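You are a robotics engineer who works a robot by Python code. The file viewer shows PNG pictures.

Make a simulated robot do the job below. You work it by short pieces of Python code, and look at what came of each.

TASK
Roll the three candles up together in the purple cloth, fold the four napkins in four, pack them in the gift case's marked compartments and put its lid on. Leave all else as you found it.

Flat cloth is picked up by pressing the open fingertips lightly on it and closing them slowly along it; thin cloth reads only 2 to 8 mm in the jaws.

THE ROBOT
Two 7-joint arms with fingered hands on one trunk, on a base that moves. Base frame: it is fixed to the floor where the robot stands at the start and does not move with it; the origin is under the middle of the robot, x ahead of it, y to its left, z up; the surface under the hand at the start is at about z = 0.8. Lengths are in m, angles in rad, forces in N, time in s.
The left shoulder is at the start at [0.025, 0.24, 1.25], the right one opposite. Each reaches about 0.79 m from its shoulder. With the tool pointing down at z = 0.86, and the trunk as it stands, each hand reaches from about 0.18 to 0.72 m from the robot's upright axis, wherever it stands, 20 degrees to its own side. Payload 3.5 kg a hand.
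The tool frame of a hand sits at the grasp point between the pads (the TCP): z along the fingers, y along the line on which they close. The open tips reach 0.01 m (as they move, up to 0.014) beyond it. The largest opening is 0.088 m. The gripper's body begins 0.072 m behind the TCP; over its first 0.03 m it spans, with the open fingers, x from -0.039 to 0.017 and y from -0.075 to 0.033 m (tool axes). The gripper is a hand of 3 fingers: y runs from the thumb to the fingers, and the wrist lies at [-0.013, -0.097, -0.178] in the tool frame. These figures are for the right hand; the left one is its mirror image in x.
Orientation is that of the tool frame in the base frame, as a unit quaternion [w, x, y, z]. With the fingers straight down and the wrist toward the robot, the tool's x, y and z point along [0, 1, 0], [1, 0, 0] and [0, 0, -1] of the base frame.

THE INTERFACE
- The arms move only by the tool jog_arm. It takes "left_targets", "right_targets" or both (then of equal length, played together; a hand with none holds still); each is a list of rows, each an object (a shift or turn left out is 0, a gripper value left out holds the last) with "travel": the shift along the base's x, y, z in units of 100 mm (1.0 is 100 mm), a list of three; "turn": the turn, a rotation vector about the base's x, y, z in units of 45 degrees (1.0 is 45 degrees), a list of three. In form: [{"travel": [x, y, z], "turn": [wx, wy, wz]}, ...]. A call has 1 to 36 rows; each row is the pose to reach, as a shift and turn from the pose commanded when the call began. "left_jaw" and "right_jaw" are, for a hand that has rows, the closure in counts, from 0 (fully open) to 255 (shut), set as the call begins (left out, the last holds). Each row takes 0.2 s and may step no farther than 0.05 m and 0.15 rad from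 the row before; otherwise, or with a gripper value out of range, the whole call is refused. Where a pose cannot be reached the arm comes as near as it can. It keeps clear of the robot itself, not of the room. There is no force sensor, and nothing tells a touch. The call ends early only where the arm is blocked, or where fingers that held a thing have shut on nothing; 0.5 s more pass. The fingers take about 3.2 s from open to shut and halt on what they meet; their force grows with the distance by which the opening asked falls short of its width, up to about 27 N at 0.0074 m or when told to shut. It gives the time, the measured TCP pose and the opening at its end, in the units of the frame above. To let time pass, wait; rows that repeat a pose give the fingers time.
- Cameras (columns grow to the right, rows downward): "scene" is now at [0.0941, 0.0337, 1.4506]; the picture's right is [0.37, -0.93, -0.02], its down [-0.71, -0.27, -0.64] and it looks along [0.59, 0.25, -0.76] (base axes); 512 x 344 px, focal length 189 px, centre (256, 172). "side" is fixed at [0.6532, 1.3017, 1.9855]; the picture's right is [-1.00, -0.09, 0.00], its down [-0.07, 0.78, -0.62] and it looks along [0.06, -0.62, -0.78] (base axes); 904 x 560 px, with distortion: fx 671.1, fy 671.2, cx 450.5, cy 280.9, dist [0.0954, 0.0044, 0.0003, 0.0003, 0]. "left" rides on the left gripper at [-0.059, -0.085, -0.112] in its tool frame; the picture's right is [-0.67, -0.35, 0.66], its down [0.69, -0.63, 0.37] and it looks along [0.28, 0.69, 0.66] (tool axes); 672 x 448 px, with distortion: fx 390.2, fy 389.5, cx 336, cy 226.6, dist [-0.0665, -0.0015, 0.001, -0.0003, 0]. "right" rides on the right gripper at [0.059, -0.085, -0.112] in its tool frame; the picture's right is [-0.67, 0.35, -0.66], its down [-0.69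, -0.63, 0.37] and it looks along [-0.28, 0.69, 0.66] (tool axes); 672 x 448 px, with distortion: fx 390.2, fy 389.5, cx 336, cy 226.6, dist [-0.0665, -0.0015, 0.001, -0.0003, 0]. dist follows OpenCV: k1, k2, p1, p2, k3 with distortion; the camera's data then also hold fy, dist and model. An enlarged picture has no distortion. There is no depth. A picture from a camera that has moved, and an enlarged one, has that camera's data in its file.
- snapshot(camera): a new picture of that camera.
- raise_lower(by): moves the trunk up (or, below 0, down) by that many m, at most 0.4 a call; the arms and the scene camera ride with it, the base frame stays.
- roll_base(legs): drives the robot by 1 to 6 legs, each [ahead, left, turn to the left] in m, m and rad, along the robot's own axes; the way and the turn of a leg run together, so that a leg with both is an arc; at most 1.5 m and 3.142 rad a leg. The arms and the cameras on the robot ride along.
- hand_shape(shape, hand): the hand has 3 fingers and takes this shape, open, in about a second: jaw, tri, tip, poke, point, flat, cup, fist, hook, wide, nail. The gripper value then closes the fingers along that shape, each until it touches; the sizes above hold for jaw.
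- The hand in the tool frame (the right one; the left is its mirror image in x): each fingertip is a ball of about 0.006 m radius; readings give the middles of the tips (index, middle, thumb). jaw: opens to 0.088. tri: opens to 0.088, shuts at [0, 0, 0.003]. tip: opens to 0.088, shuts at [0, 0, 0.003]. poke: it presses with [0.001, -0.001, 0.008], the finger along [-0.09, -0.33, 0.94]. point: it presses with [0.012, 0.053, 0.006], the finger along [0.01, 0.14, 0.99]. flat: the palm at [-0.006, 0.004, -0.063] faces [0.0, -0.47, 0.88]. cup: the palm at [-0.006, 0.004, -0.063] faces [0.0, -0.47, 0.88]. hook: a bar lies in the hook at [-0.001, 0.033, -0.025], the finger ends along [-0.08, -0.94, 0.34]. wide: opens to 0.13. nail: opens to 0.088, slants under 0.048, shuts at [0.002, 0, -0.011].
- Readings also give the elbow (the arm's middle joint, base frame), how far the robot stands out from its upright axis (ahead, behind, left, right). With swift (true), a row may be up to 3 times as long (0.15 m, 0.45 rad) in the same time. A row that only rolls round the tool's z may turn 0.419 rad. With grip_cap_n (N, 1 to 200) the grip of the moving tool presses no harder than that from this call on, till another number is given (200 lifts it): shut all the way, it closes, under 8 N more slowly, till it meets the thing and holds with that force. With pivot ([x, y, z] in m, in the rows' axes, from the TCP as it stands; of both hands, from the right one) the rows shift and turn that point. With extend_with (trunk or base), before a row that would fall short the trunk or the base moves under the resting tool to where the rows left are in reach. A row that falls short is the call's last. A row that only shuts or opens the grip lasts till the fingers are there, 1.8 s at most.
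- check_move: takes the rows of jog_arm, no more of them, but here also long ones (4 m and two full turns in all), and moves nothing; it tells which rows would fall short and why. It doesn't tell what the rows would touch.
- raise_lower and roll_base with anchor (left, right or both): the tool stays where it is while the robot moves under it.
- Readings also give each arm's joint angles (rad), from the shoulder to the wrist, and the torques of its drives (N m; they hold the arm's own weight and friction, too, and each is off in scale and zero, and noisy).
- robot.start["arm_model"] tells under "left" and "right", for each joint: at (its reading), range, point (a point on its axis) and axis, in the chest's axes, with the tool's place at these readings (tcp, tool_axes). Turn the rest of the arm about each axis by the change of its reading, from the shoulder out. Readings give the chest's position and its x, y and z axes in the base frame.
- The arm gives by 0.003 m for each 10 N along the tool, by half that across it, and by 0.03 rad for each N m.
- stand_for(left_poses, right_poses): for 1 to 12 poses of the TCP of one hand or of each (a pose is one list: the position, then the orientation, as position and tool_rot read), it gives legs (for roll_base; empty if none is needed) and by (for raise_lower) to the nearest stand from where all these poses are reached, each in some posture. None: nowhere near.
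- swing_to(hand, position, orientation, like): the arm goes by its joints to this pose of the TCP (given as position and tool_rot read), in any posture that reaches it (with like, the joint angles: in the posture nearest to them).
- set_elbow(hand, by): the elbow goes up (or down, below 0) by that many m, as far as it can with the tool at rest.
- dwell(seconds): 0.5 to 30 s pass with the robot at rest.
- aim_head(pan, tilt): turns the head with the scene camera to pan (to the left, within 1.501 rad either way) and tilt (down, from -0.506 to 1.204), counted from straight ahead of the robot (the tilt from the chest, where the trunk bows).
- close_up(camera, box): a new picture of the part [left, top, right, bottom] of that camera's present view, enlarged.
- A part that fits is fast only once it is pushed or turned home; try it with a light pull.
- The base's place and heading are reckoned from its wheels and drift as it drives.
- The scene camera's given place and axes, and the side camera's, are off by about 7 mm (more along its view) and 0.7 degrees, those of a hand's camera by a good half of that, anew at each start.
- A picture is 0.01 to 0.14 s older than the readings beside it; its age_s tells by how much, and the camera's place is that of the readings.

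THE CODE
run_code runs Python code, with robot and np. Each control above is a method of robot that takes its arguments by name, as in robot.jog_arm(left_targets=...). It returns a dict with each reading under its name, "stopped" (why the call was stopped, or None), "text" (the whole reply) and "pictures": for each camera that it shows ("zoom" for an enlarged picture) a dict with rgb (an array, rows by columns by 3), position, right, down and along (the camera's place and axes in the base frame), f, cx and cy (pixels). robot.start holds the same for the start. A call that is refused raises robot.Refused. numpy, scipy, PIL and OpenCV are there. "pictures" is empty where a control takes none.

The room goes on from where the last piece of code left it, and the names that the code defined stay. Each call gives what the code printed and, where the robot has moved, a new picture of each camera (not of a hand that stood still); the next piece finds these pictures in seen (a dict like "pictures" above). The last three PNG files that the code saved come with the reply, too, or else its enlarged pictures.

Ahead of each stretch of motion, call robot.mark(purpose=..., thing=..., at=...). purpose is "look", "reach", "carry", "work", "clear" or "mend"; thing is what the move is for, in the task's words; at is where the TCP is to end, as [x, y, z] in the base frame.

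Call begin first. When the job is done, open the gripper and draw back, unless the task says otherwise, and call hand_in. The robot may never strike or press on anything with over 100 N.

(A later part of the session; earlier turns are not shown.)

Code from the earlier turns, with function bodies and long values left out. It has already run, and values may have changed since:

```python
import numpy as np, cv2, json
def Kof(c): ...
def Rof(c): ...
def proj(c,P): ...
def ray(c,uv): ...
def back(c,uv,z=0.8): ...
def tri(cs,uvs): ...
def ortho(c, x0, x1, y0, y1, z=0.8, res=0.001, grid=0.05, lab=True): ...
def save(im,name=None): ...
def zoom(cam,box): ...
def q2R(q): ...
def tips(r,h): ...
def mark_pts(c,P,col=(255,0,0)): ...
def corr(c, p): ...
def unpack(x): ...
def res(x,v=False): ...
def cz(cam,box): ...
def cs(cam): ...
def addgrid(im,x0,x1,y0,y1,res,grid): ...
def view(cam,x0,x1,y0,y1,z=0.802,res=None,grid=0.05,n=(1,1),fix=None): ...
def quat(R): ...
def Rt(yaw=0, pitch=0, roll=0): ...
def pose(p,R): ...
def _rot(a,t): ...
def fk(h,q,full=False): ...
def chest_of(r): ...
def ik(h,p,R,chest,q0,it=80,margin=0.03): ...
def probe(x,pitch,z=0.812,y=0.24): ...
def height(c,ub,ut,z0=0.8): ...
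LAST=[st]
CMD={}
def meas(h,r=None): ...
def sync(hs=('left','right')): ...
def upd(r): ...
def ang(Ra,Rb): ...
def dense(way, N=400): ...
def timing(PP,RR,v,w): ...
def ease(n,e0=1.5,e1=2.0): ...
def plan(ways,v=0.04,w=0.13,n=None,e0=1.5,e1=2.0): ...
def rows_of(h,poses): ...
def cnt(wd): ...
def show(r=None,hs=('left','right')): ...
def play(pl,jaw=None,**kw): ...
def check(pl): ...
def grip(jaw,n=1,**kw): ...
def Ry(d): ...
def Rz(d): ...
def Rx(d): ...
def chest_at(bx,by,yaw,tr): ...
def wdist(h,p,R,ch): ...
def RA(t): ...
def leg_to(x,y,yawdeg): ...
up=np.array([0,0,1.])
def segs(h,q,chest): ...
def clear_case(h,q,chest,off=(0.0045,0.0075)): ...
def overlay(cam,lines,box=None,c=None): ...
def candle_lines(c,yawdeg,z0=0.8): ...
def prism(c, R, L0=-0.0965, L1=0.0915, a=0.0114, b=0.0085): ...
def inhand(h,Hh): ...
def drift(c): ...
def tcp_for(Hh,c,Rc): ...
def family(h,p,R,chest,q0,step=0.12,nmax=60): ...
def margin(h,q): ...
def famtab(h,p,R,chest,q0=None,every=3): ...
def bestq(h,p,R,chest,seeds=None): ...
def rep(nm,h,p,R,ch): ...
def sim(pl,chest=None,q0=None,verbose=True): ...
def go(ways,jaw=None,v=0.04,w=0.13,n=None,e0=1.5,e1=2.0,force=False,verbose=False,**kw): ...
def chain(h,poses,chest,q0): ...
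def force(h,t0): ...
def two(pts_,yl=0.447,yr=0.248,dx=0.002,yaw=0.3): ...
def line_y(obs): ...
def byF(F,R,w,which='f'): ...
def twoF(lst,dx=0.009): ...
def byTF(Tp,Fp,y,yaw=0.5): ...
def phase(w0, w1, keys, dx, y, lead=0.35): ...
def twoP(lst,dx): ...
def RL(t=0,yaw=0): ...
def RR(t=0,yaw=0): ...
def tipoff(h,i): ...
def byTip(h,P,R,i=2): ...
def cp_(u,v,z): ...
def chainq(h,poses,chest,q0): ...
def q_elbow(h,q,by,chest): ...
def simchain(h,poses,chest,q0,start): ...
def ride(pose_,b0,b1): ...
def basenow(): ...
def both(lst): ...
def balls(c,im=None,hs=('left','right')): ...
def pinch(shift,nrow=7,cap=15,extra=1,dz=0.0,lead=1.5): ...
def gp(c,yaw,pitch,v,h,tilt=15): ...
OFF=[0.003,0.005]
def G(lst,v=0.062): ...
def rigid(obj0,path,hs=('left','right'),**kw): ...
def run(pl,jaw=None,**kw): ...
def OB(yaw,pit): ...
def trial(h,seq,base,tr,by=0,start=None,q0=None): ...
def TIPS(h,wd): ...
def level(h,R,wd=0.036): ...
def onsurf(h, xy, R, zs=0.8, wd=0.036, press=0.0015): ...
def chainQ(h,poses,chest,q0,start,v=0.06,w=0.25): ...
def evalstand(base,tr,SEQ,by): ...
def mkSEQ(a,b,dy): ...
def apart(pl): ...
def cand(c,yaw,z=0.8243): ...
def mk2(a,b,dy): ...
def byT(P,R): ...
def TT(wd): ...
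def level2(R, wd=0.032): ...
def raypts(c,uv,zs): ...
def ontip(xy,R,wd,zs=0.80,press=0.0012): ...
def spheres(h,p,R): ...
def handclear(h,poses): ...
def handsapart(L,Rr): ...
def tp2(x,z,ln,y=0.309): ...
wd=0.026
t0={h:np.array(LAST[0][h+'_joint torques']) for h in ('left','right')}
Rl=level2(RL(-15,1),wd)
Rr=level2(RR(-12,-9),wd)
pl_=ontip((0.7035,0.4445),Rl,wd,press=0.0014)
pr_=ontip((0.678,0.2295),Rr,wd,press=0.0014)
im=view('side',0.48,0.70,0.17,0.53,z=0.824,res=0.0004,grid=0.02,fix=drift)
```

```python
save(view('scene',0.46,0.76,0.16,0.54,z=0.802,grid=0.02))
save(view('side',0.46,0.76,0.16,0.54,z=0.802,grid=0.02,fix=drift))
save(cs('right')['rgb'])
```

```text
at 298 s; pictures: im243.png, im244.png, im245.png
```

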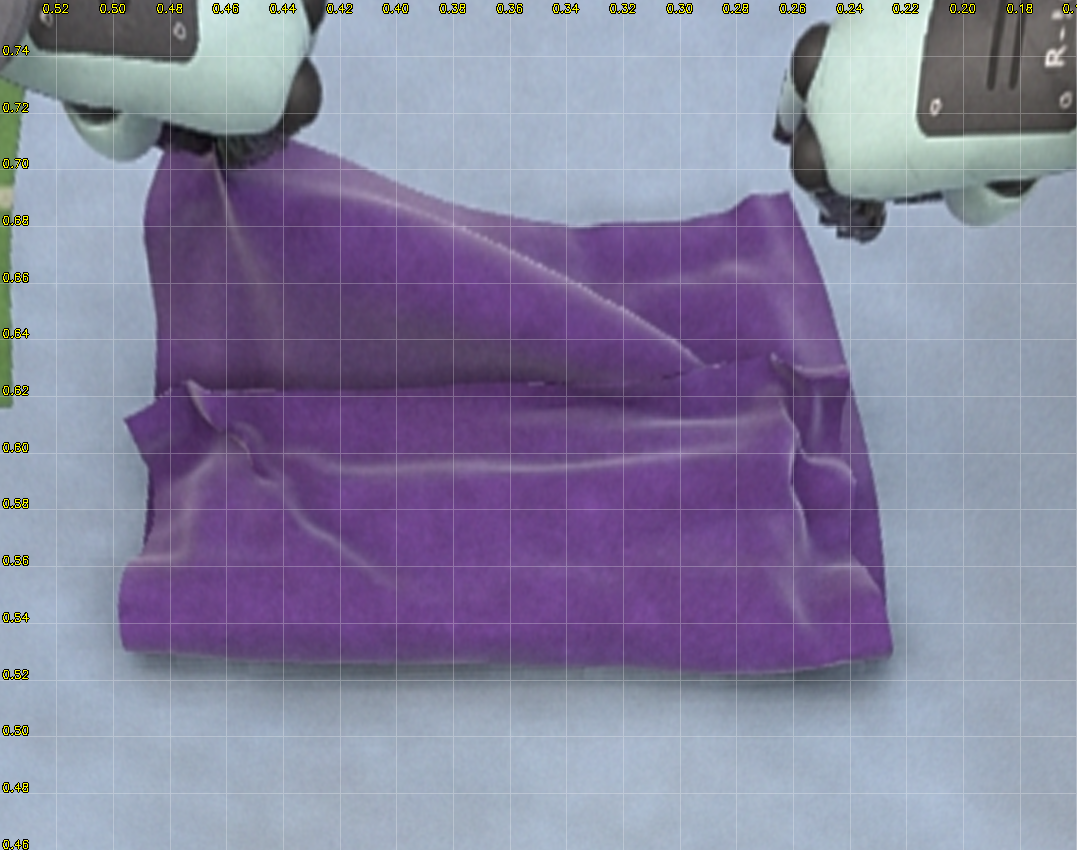

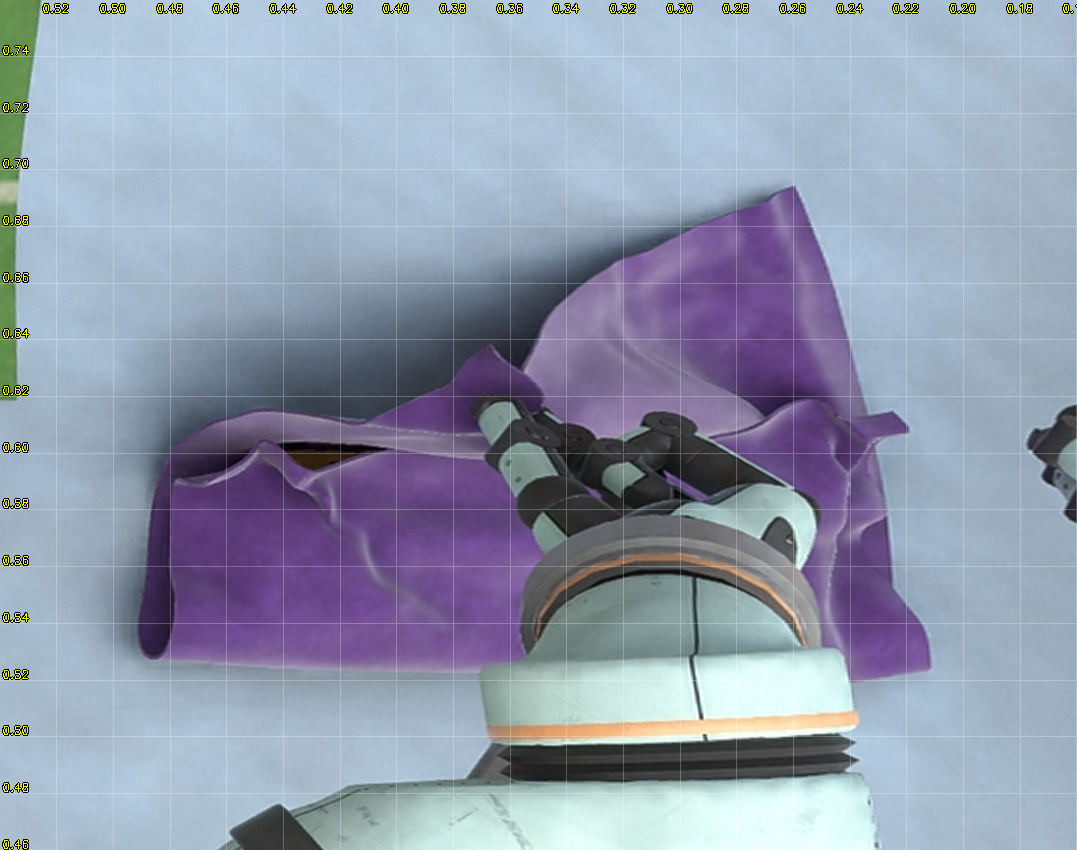

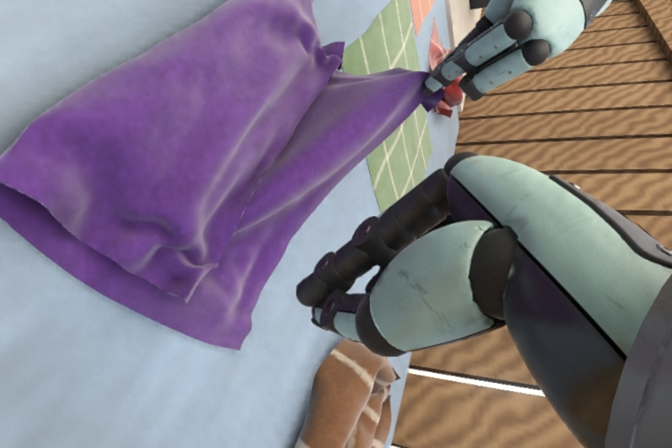

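```python
ch=chest_of(LAST[0]); q0=LAST[0]['right_joint angles']
for t in (-25,-15,-5):
    for yaw in (0,8,15,22):
        R=level2(RR(t,yaw),0.028); p,_=ontip((0.670,0.282),R,0.028,press=0.0014)
        r=chainQ('right',[(p+up*0.04,R),(p,R),(np.array([0.607,0.262,0.888]),RR(-30,-6))],ch,q0,CMD['right'])
        r2=chainQ('right',[(p+up*0.04,R),(p,R)],ch,q0,CMD['right'])
        print(t,yaw,round(r['worst'],4),round(r['mg'],2),r['j'],round(r['cl'],3),round(r['q6'],2),r2['q'].round(2))
c=cs('right'); print(back(c,(241,349),0.801))
save(cz('right',[150,230,330,380])['rgb'])
```

```text
-25 0 0.0001 0.69 4 0.126 0.52 [ 1.17  0.71 -1.25  1.23  1.86 -0.66 -1.03]
-25 8 0.0001 0.69 4 0.122 0.48 [ 1.16  0.68 -1.2   1.14  2.07 -0.8  -1.29]
-25 15 0.0001 0.66 5 0.123 0.47 [ 1.16  0.65 -1.16  1.05  2.2  -0.94 -1.46]
-25 22 0.0001 0.55 5 0.119 0.49 [ 1.18  0.6  -1.13  0.94  2.31 -1.09 -1.59]
-15 0 0.0002 0.69 4 0.133 0.54 [ 1.22  0.64 -1.23  1.04  2.11 -0.89 -1.06]
-15 8 0.0001 0.64 5 0.131 0.52 [ 1.23  0.59 -1.21  0.93  2.26 -1.03 -1.25]
-15 15 0.0002 0.5 5 0.13 0.5 [ 1.25  0.54 -1.19  0.81  2.36 -1.17 -1.38]
-15 22 0.0002 0.41 5 0.131 0.47 [ 1.27  0.48 -1.18  0.66  2.45 -1.33 -1.51]
-5 0 0.0002 0.53 5 0.136 0.51 [ 1.27  0.52 -1.22  0.77  2.33 -1.15 -1.07]
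-5 8 0.0002 0.42 5 0.136 0.49 [ 1.3   0.44 -1.21  0.59  2.44 -1.32 -1.22]
-5 15 0.0002 0.21 4 0.138 0.44 [ 1.37  0.26 -1.18  0.2   2.56 -1.55 -1.41]
-5 22 0.1594 0.03 4 0.13 0.69 [ 1.39  0.26 -1.28  0.2   2.67 -1.62 -1.48]
[[0.694  0.2636 0.801 ]]
at 298 s; pictures: im246.png
```

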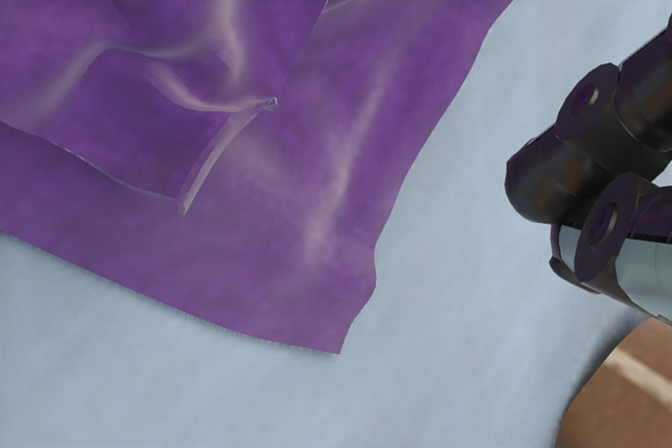

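```python
R=level2(RR(-15,15),0.028); p,_=ontip((0.671,0.286),R,0.028,press=0.0014)
robot.mark(purpose='mend',thing='far-right corner of the purple cloth',at=list(map(float,p)))
go({'right':[(p+up*0.05+[-0.01,0,0],R),(p+up*0.025,R)]},jaw={'right':0.028},v=0.035)
show(); T=tips(LAST[0],'right'); print(T)
P=[np.r_[T[0][:2],0.801],np.r_[T[2][:2],0.801]]
save(overlay('right',P))
save(overlay('side',[p_-np.r_[OFF,0] for p_ in P],box=[380,160,520,260]))
```

```text
left p [0.6111 0.4442 0.9083] err mm [-0.9  0.2  0.3] ang 0.3 w 0.0 elb [0.33, 0.7229, 0.973] q [0.813, 0.538, -0.525, 1.758, 1.321, -1.401, -0.431]
right p [0.6701 0.2869 0.833 ] err mm [-0.1  0.5 -0.6] ang 0.2 w 0.0292 elb [0.408, 0.059, 1.074] q [1.257, 0.588, -1.147, 0.909, 2.309, -1.197, -1.286]
t 299.8 base [0.0607, 0.3733, 0.009] chest [0.0729, 0.373, 1.161] [0.9916, 0.0099, -0.129] trunk [-0.237, 0.217]
[[0.665  0.3059 0.8302]
 [0.6677 0.2826 0.8739]
 [0.6761 0.2662 0.8311]]
at 300 s; pictures: scene, right, side, im247.png, im248.png
```

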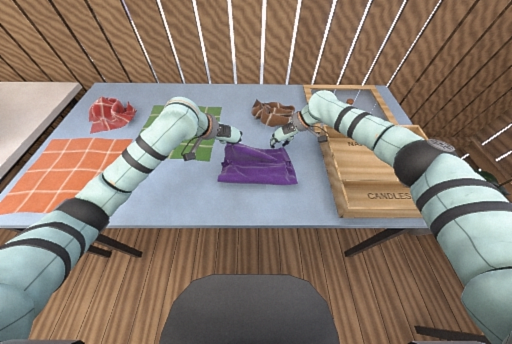

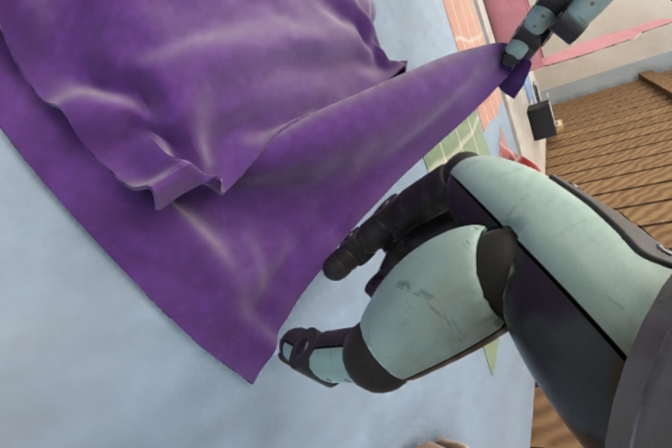

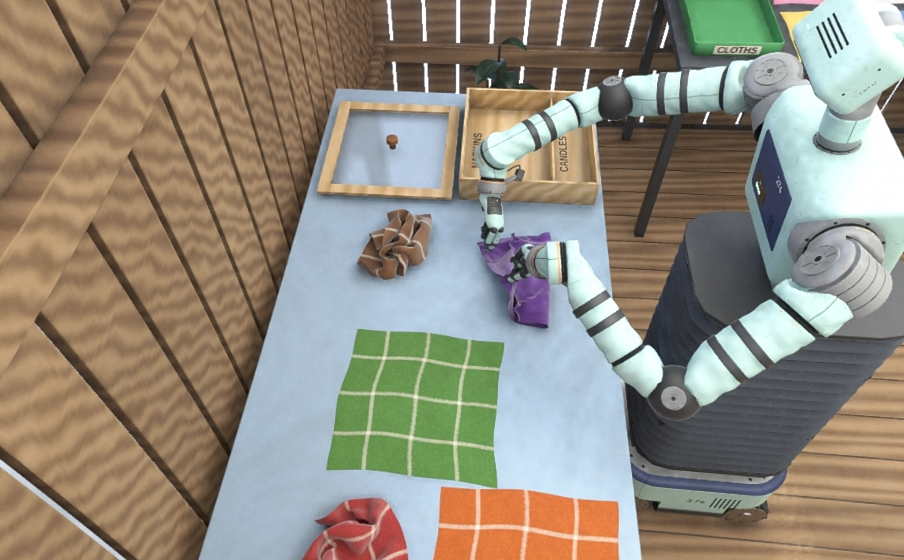

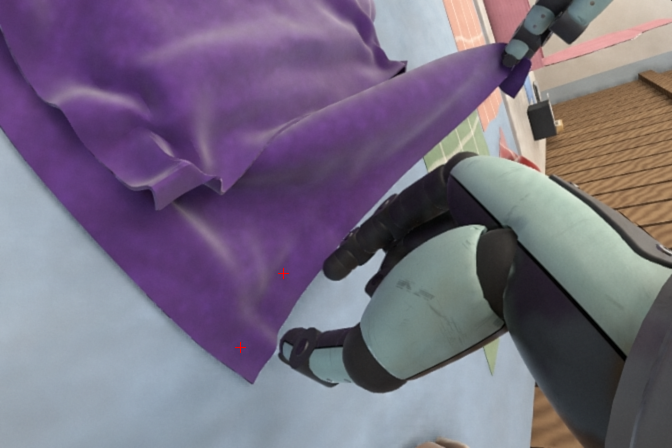

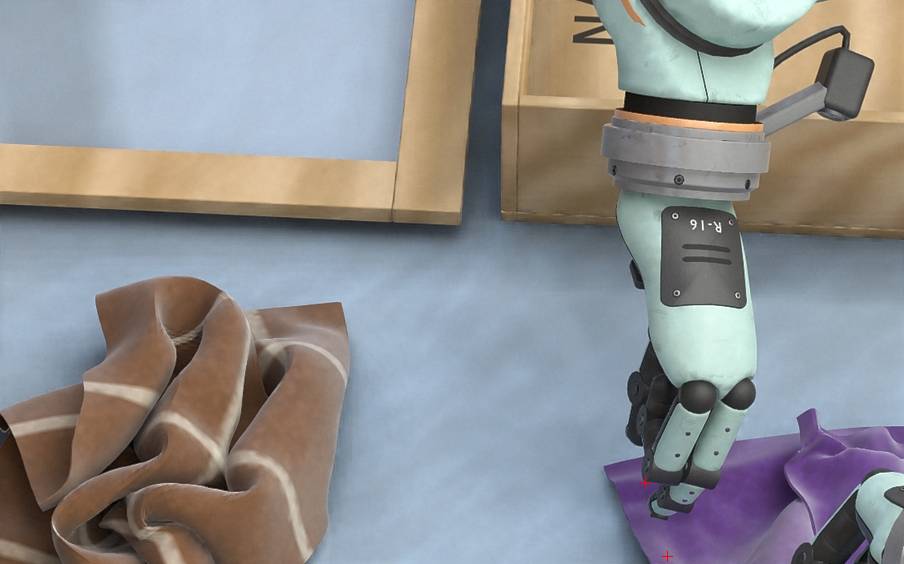

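```python
robot.mark(purpose='mend',thing='far-right corner of the purple cloth',at=list(map(float,p)))
p=p+[0.001,0.001,0]
t0=np.array(LAST[0]['right_joint torques'])
go({'right':[(p,R)]},v=0.012)
print(force('right',t0).round(1),tips(LAST[0],'right'))
d=R[:,1].copy(); d[2]=0; d/=np.linalg.norm(d)
pinch({'right':d*0.011},nrow=6,extra=1)
show(); print(tips(LAST[0],'right'))
save(cz('right',[180,220,420,400])['rgb'])
```

```text
[-3.2 -3.3  7.3] [[0.6661 0.3067 0.8077]
 [0.6687 0.2835 0.8515]
 [0.6768 0.2683 0.8088]]
left p [0.6106 0.4442 0.9086] err mm [-1.4  0.2  0.6] ang 0.2 w 0.0 elb [0.33, 0.7229, 0.973] q [0.813, 0.538, -0.525, 1.752, 1.321, -1.4, -0.433]
right p [0.6684 0.2985 0.8114] err mm [0.1 0.5 2.8] ang 0.4 w 0.0 elb [0.408, 0.074, 1.065] q [1.251, 0.532, -1.187, 0.84, 2.325, -1.15, -1.346]
t 302.8 base [0.0607, 0.3733, 0.009] chest [0.0713, 0.373, 1.1611] [0.9918, 0.0099, -0.1276] trunk [-0.237, 0.217]
[[0.6664 0.3055 0.8069]
 [0.6659 0.2942 0.8523]
 [0.6722 0.2932 0.8075]]
at 303 s; pictures: scene, right, side, im249.png
```

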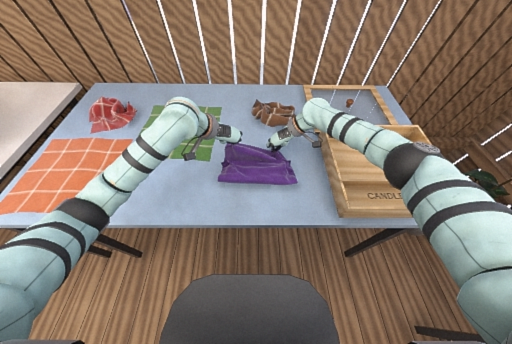

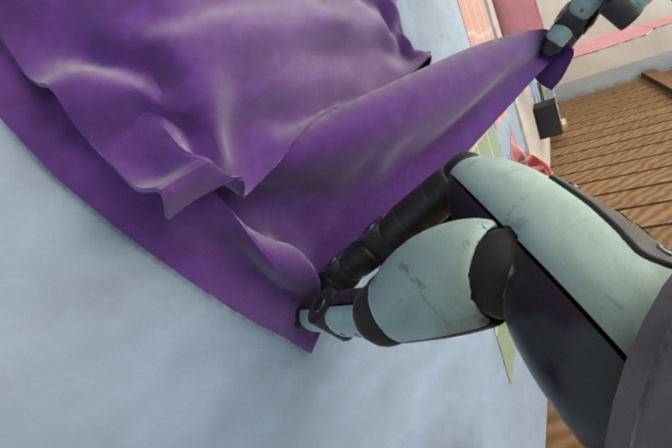

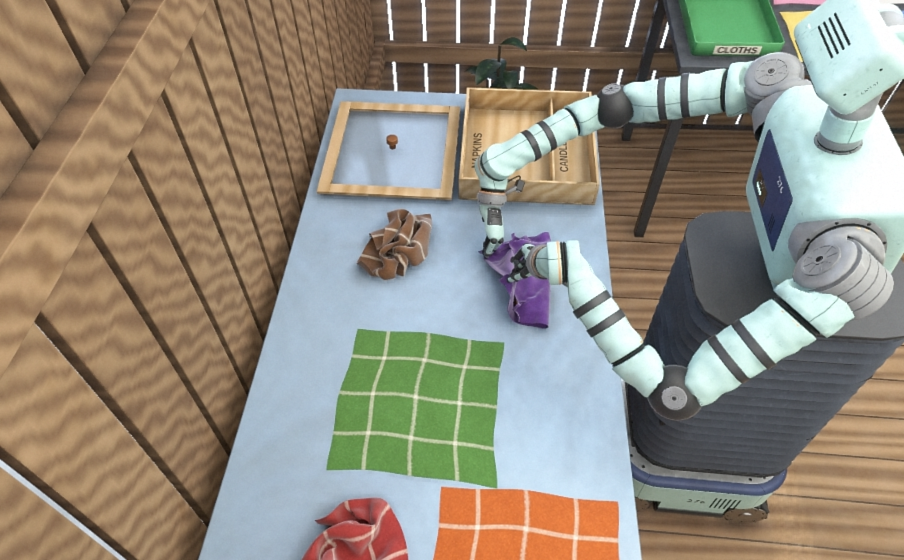

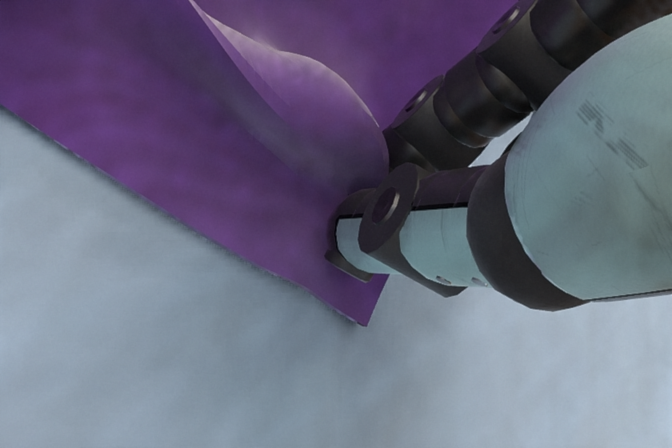

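```python
robot.mark(purpose='work',thing='outer flap of the purple cloth',at=[0.610,0.272,0.884])
go({'right':[((0.664,0.293,0.838),RR(-18,10)),((0.642,0.280,0.868),RR(-24,2)),((0.610,0.272,0.884),RR(-30,-6))]},v=0.025)
show()
save(view('scene',0.46,0.76,0.16,0.54,z=0.802,grid=0.02))
```

```text
left p [0.6113 0.4438 0.9083] err mm [-0.7 -0.2  0.3] ang 0.3 w 0.0 elb [0.33, 0.7229, 0.973] q [0.813, 0.538, -0.525, 1.756, 1.321, -1.401, -0.431]
right p [0.6094 0.2716 0.8838] err mm [-0.6 -0.4 -0.2] ang 0.2 w 0.0 elb [0.37, -0.046, 1.135] q [1.311, 1.016, -1.415, 1.812, 1.216, -0.59, -0.161]
t 304.5 base [0.0607, 0.3733, 0.009] chest [0.0726, 0.3726, 1.1608] [0.9916, 0.0099, -0.129] trunk [-0.237, 0.217]
at 304 s; pictures: scene, right, side, im250.png
```

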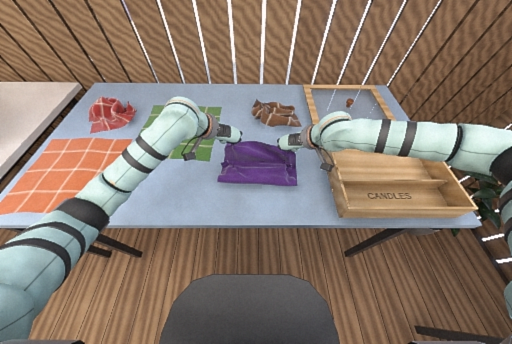

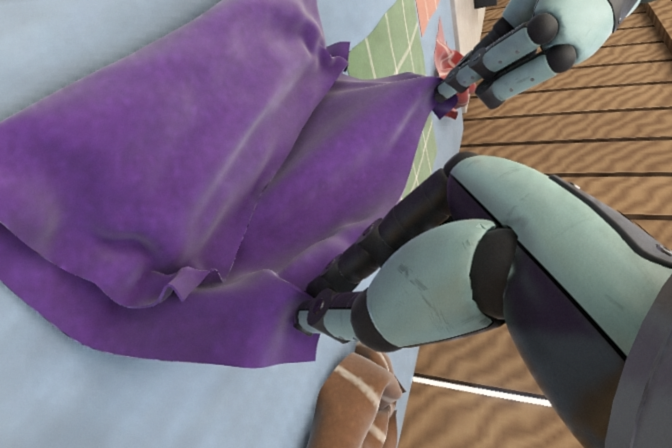

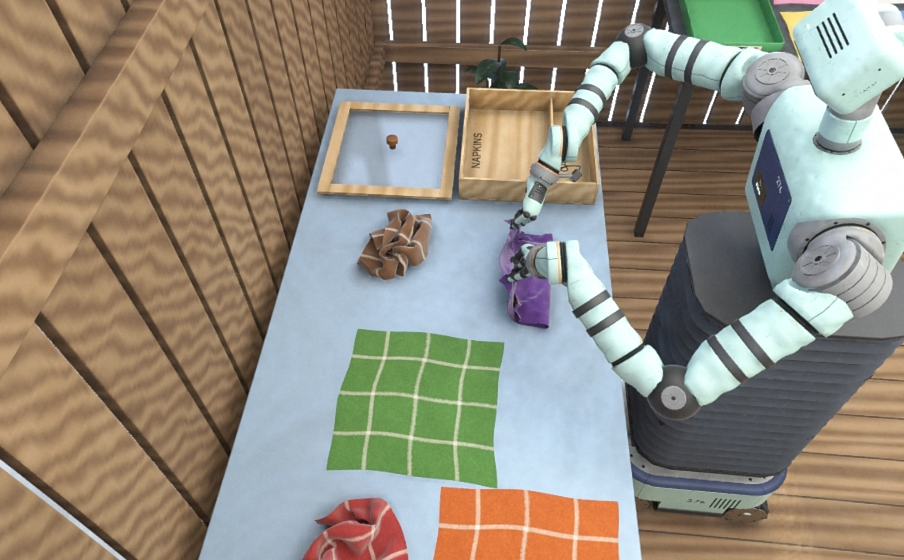

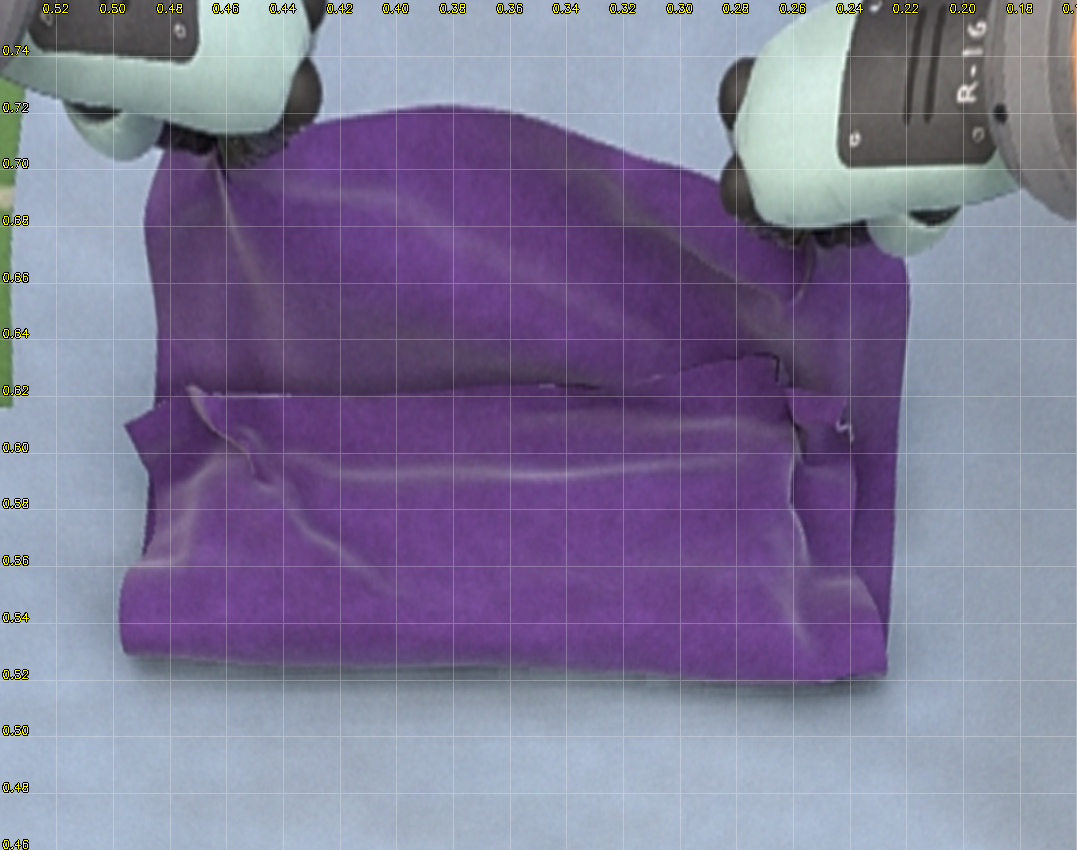

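```python
robot.mark(purpose='work',thing='outer flap of the purple cloth',at=[0.527,0.447,0.852])
go({'left':[((0.580,0.446,0.904),RL(-38,5)),((0.548,0.447,0.886),RL(-46,6)),((0.526,0.447,0.855),RL(-55,6))],
    'right':[((0.586,0.270,0.882),RR(-38,-6)),((0.562,0.269,0.870),RR(-46,-6)),((0.544,0.268,0.850),RR(-55,-6))]},v=0.022,verbose=True)
show()
save(view('scene',0.44,0.70,0.16,0.54,z=0.825,grid=0.02))
```

```text
left OK rows 7 worst 0.0001 q [ 0.31  0.51 -0.62  2.13  0.5  -1.   -0.57] elbow [0.195 0.738 0.895] arm to case/table [0.426 0.156] limit 4 0.38 step 0.17
right OK rows 7 worst 0.0 q [ 0.76  0.97 -1.15  2.12  0.17 -0.81  0.23] elbow [ 0.294 -0.076  1.019] arm to case/table [0.113 0.162] limit 4 0.4 step 0.24
arms apart 0.166
left p [0.5256 0.4471 0.8547] err mm [-0.4  0.1 -0.3] ang 0.2 w 0.0 elb [0.193, 0.737, 0.893] q [0.312, 0.497, -0.616, 2.133, 0.511, -1.018, -0.576]
right p [0.5438 0.2684 0.8504] err mm [-0.2  0.4  0.4] ang 0.3 w 0.0 elb [0.29, -0.075, 1.018] q [0.744, 0.97, -1.134, 2.124, 0.176, -0.817, 0.208]
t 307.0 base [0.0607, 0.3733, 0.009] chest [0.0713, 0.3726, 1.1607] [0.9917, 0.0099, -0.128] trunk [-0.237, 0.217]
at 307 s; pictures: scene, right, left, side, im251.png
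```

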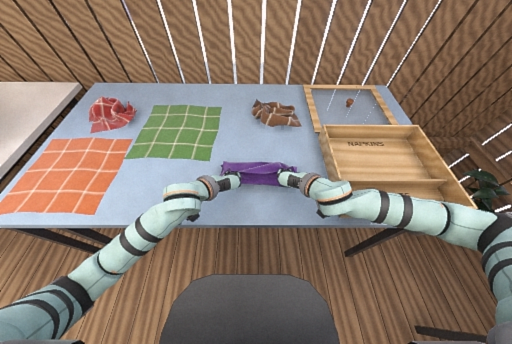

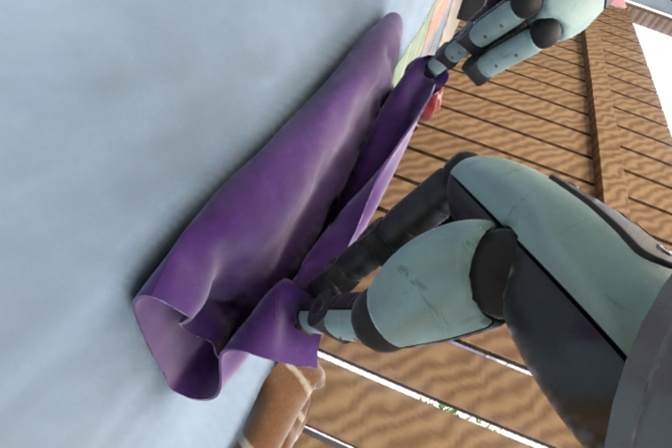

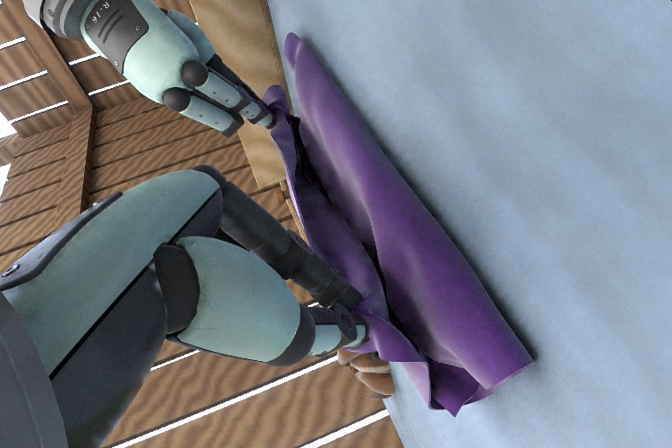

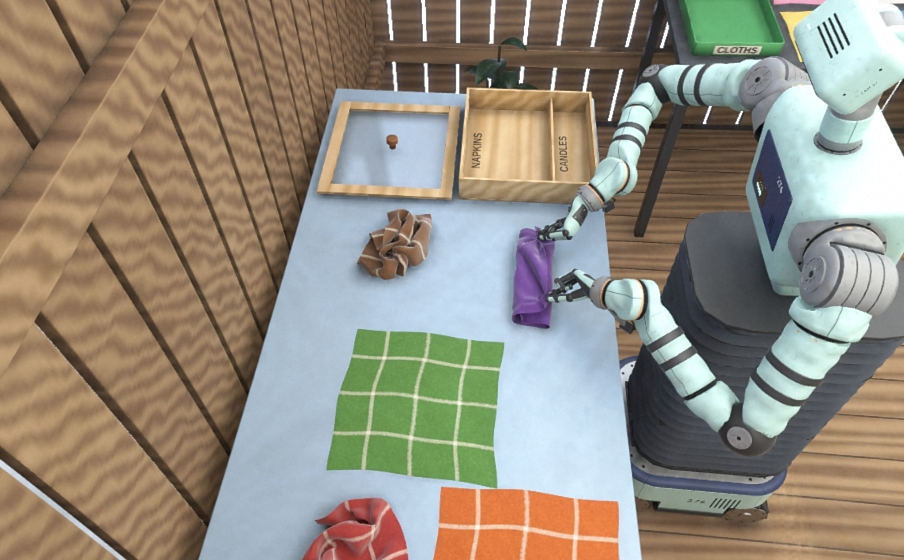

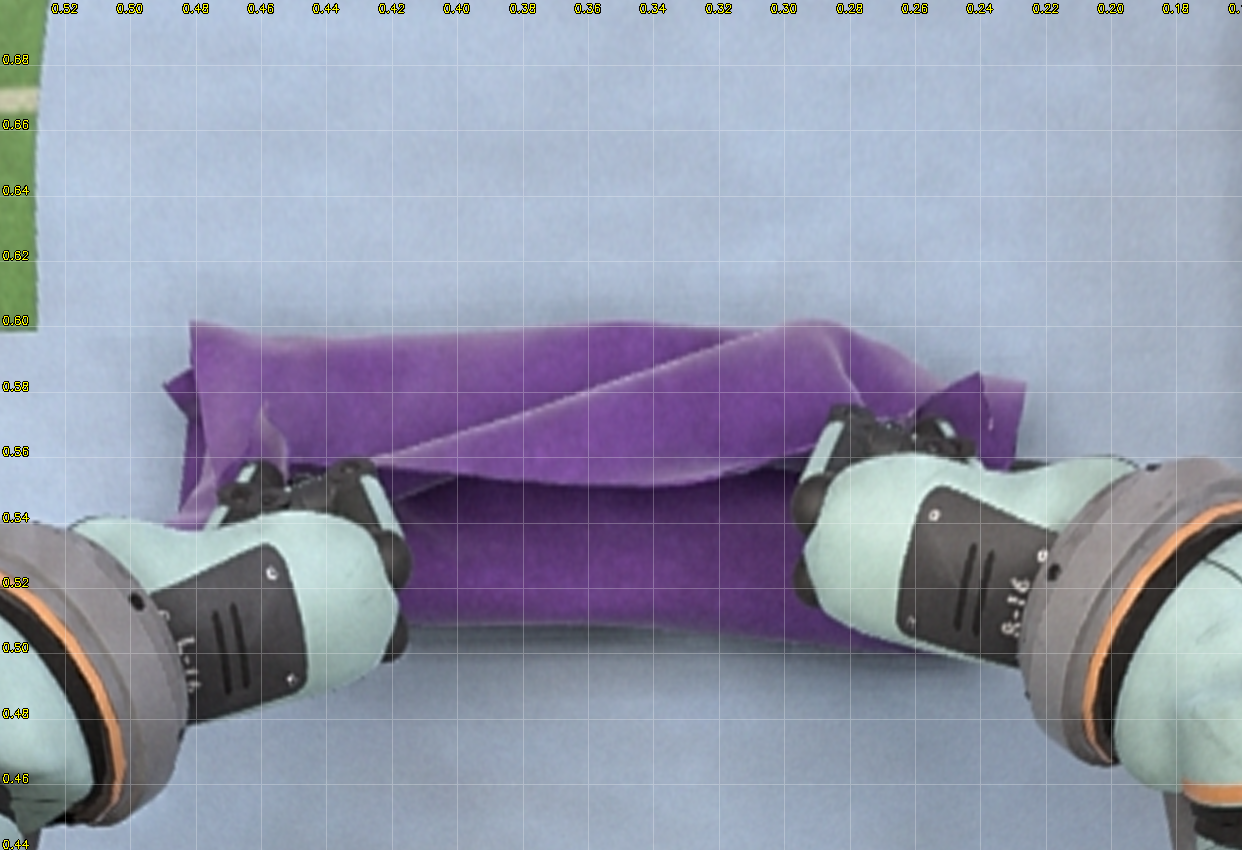

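```python
save(cz('side',[480,205,600,345])['rgb'])
save(cz('left',[230,20,560,430])['rgb'])
save(cz('right',[110,0,480,420])['rgb'])
```

```text
at 307 s; pictures: im252.png, im253.png, im254.png
```

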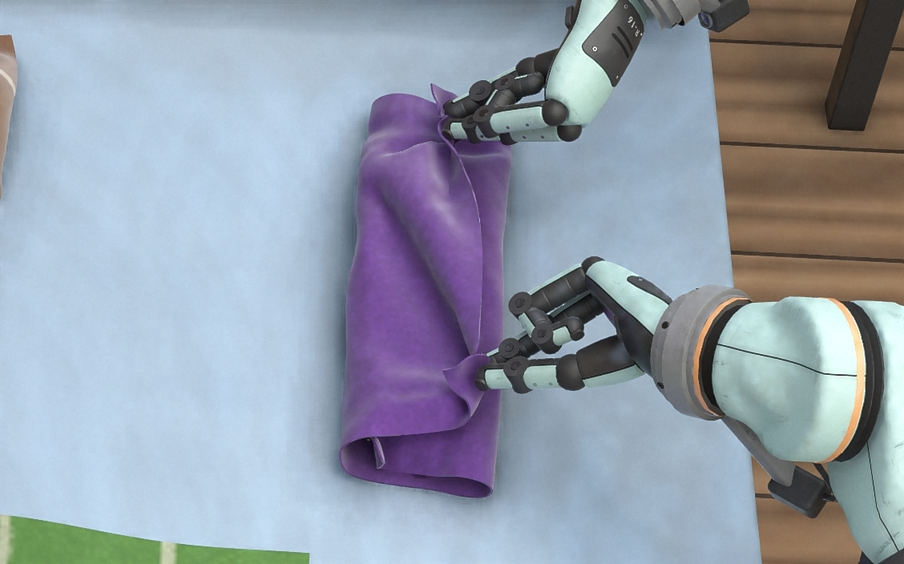

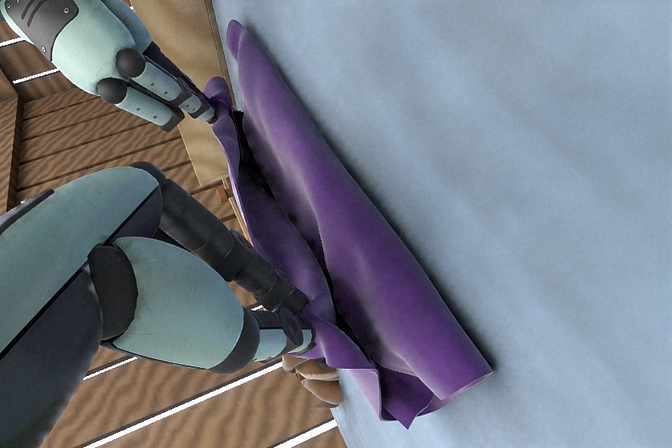

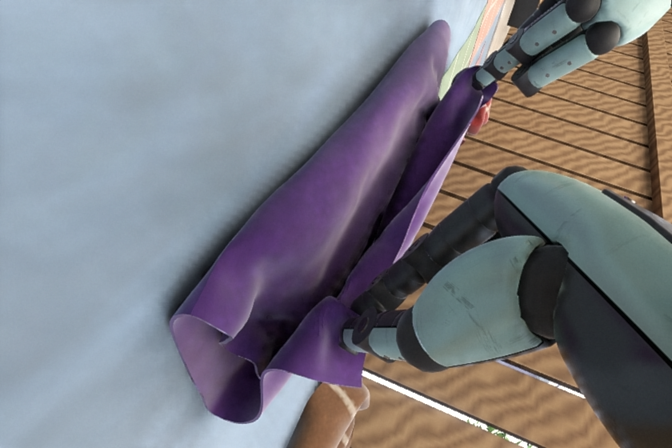

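```python
ch=chest_of(LAST[0])
for t in (-55,-60,-65,-70):
    for h,Rf,yw,pp in (('left',RL,6,(0.517,0.447,0.842)),('right',RR,-6,(0.535,0.268,0.841))):
        R=Rf(t,yw); pp=np.array(pp)
        seq=[(pp,R),(pp+[-0.035,0,0.004],R),(pp+[-0.05,0,0.06],Rf(-45,yw))]
        r=chainQ(h,seq,ch,LAST[0][h+'_joint angles'],CMD[h])
        cam=pp+R@np.array([0.059 if h=='right' else -0.059,-0.085,-0.112])
        print(t,h,round(r['worst'],4),round(r['mg'],2),r['j'],round(r['cl'],3),round(r['q6'],2),handclear(h,seq),cam.round(3))
```

```text
-55 left 0.0002 0.13 4 0.149 0.96 (np.float64(0.282), np.float64(0.031)) [0.383 0.518 0.858]
-55 right 0.0001 0.12 4 0.108 0.81 (np.float64(0.054), np.float64(0.03)) [0.401 0.197 0.857]
-60 left 0.0 0.13 4 0.143 0.87 (np.float64(0.282), np.float64(0.02)) [0.382 0.518 0.847]
-60 right 0.0001 0.12 4 0.102 0.8 (np.float64(0.055), np.float64(0.019)) [0.4   0.197 0.846]
-65 left 0.0001 0.13 4 0.139 0.77 (np.float64(0.281), np.float64(0.009)) [0.382 0.518 0.836]
-65 right 0.0001 0.12 4 0.103 0.79 (np.float64(0.055), np.float64(0.008)) [0.4   0.197 0.835]
-70 left 0.0002 0.13 4 0.12 0.64 (np.float64(0.281), np.float64(-0.002)) [0.383 0.518 0.825]
-70 right 0.0002 0.12 4 0.093 0.75 (np.float64(0.054), np.float64(-0.003)) [0.401 0.197 0.824]
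at 307 s; pictures: none, as the robot has not moved
```

```python
robot.mark(purpose='work',thing='outer flap of the purple cloth',at=[0.517,0.447,0.842])
go({'left':[((0.517,0.447,0.842),RL(-60,6))],'right':[((0.535,0.268,0.841),RR(-60,-6))]},v=0.012)
robot.mark(purpose='clear',thing='outer flap of the purple cloth',at=[0.50,0.47,0.91])
grip({'left':0.024,'right':0.024},n=2)
go({'left':[((0.502,0.449,0.845),RL(-58,6)),((0.494,0.462,0.872),RL(-48,6)),((0.505,0.485,0.915),RL(-35,8))],
    'right':[((0.517,0.266,0.845),RR(-58,-6)),((0.503,0.256,0.872),RR(-48,-6)),((0.510,0.240,0.915),RR(-35,-8))]},v=0.03,verbose=True)
show()
save(view('scene',0.44,0.70,0.16,0.54,z=0.825,grid=0.02))
save(cz('side',[480,205,600,345])['rgb'])
```

```text
left OK rows 6 worst 0.0001 q [ 0.49  0.64 -0.44  2.26  1.16 -1.51 -0.22] elbow [0.245 0.77  0.936] arm to case/table [0.424 0.146] limit 4 0.23 step 0.22
right OK rows 6 worst 0.0001 q [ 1.02  1.23 -1.15  2.3   0.9  -0.86  0.19] elbow [ 0.305 -0.108  1.116] arm to case/table [0.106 0.144] limit 4 0.2 step 0.24
arms apart 0.167
left p [0.5049 0.4854 0.9151] err mm [-0.1  0.4  0.1] ang 0.4 w 0.0245 elb [0.246, 0.771, 0.935] q [0.492, 0.641, -0.44, 2.272, 1.164, -1.534, -0.208]
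right p [0.51   0.2403 0.9152] err mm [0.  0.3 0.2] ang 0.1 w 0.0256 elb [0.303, -0.107, 1.121] q [1.028, 1.239, -1.161, 2.309, 0.892, -0.857, 0.204]
t 310.9 base [0.0607, 0.3733, 0.009] chest [0.0715, 0.3726, 1.1608] [0.9917, 0.0099, -0.128] trunk [-0.237, 0.217]
at 311 s; pictures: scene, right, left, side, im255.png, im256.png
```

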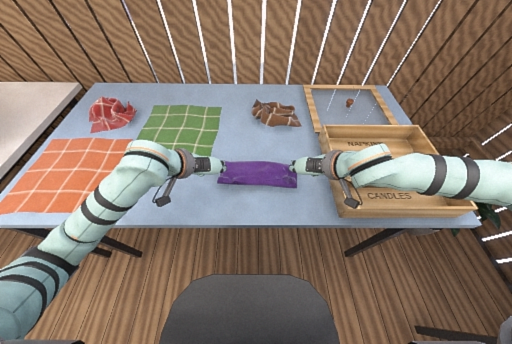

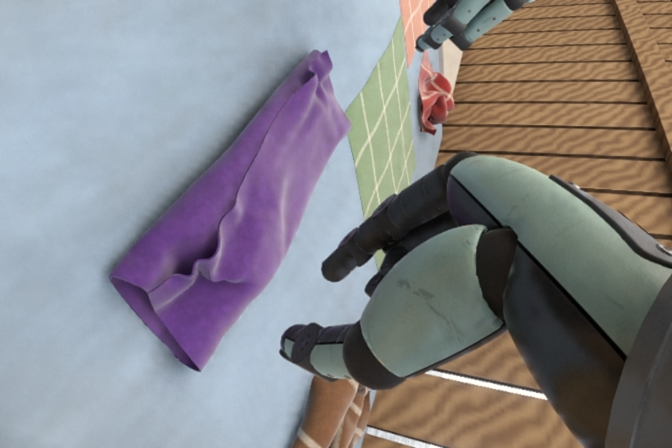

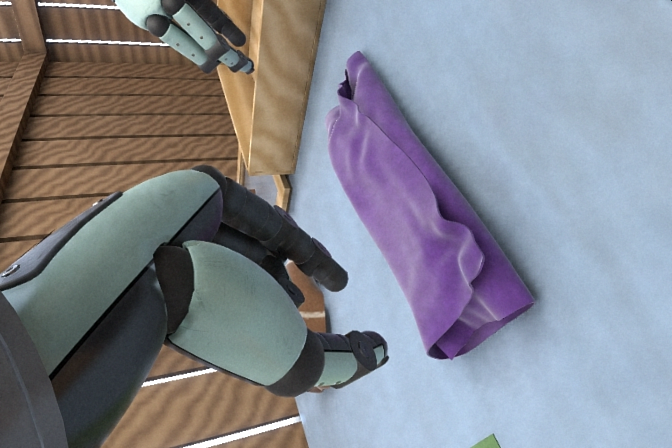

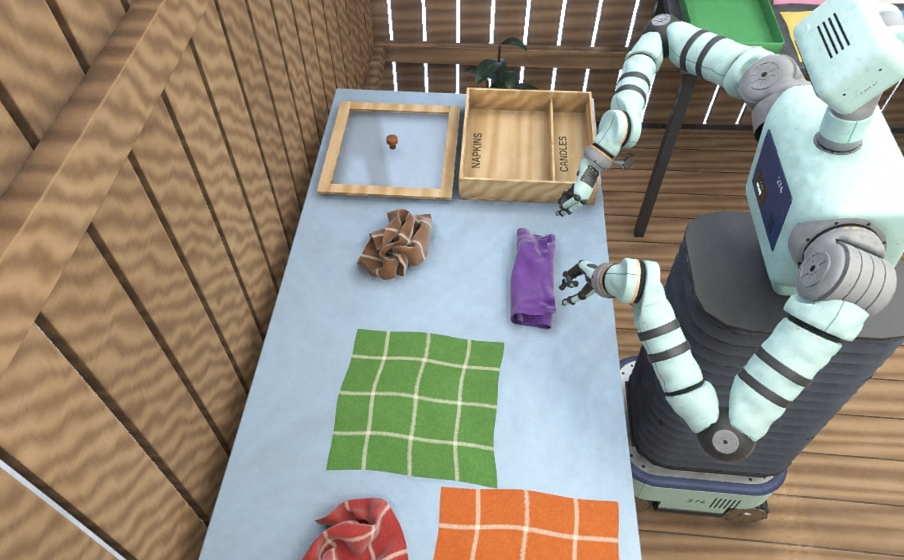

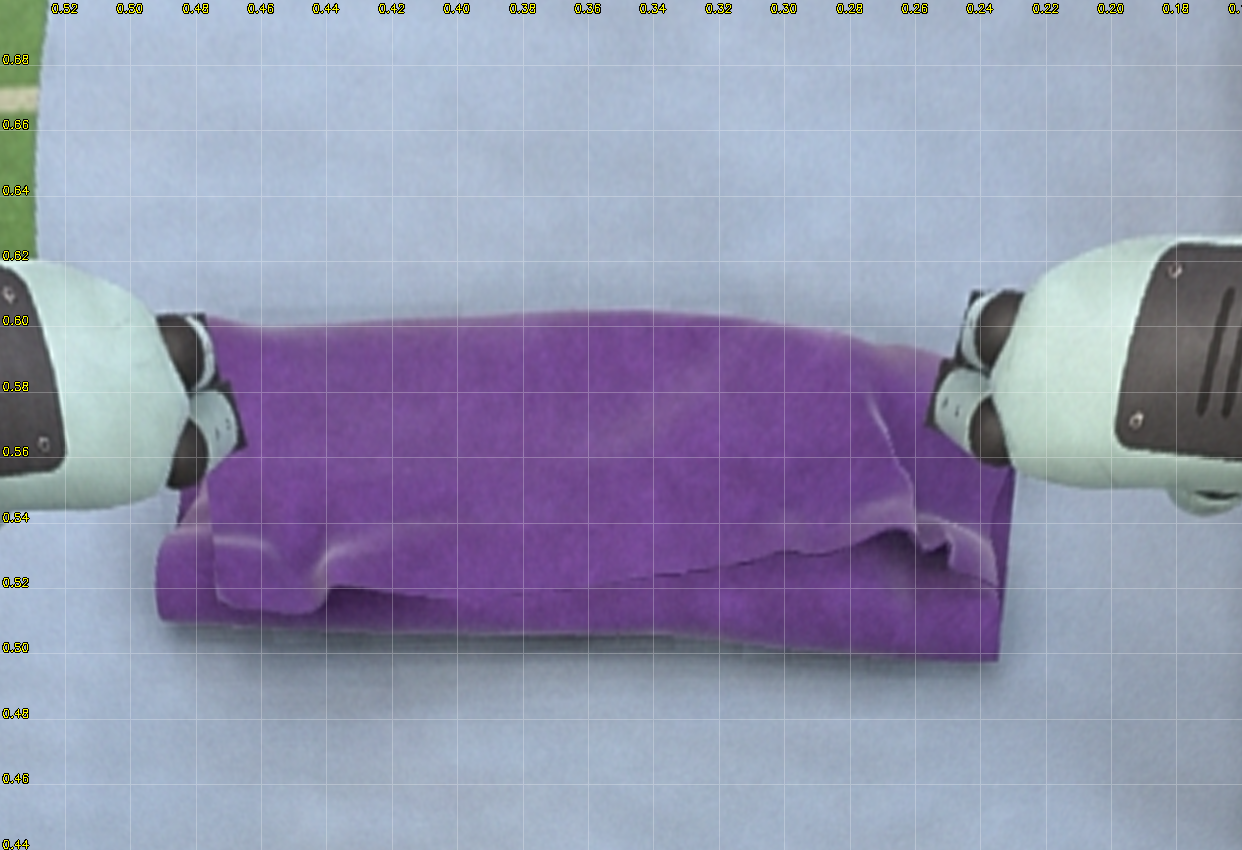

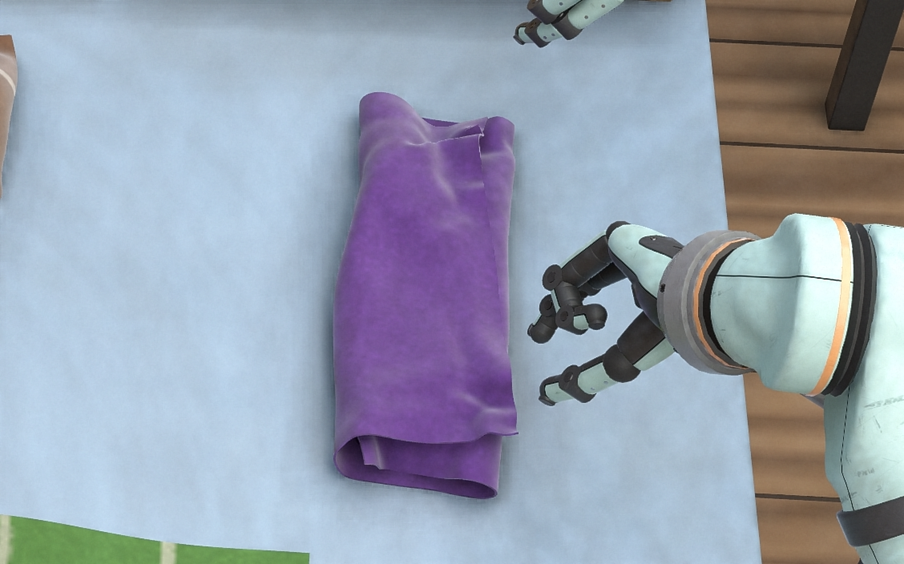

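```python
save(view('side',0.58,0.98,0.46,0.90,z=0.802,grid=0.02,fix=drift))
save(view('side',0.36,0.78,0.80,1.22,z=0.802,grid=0.02,fix=drift))
```

```text
at 311 s; pictures: im257.png, im258.png
```

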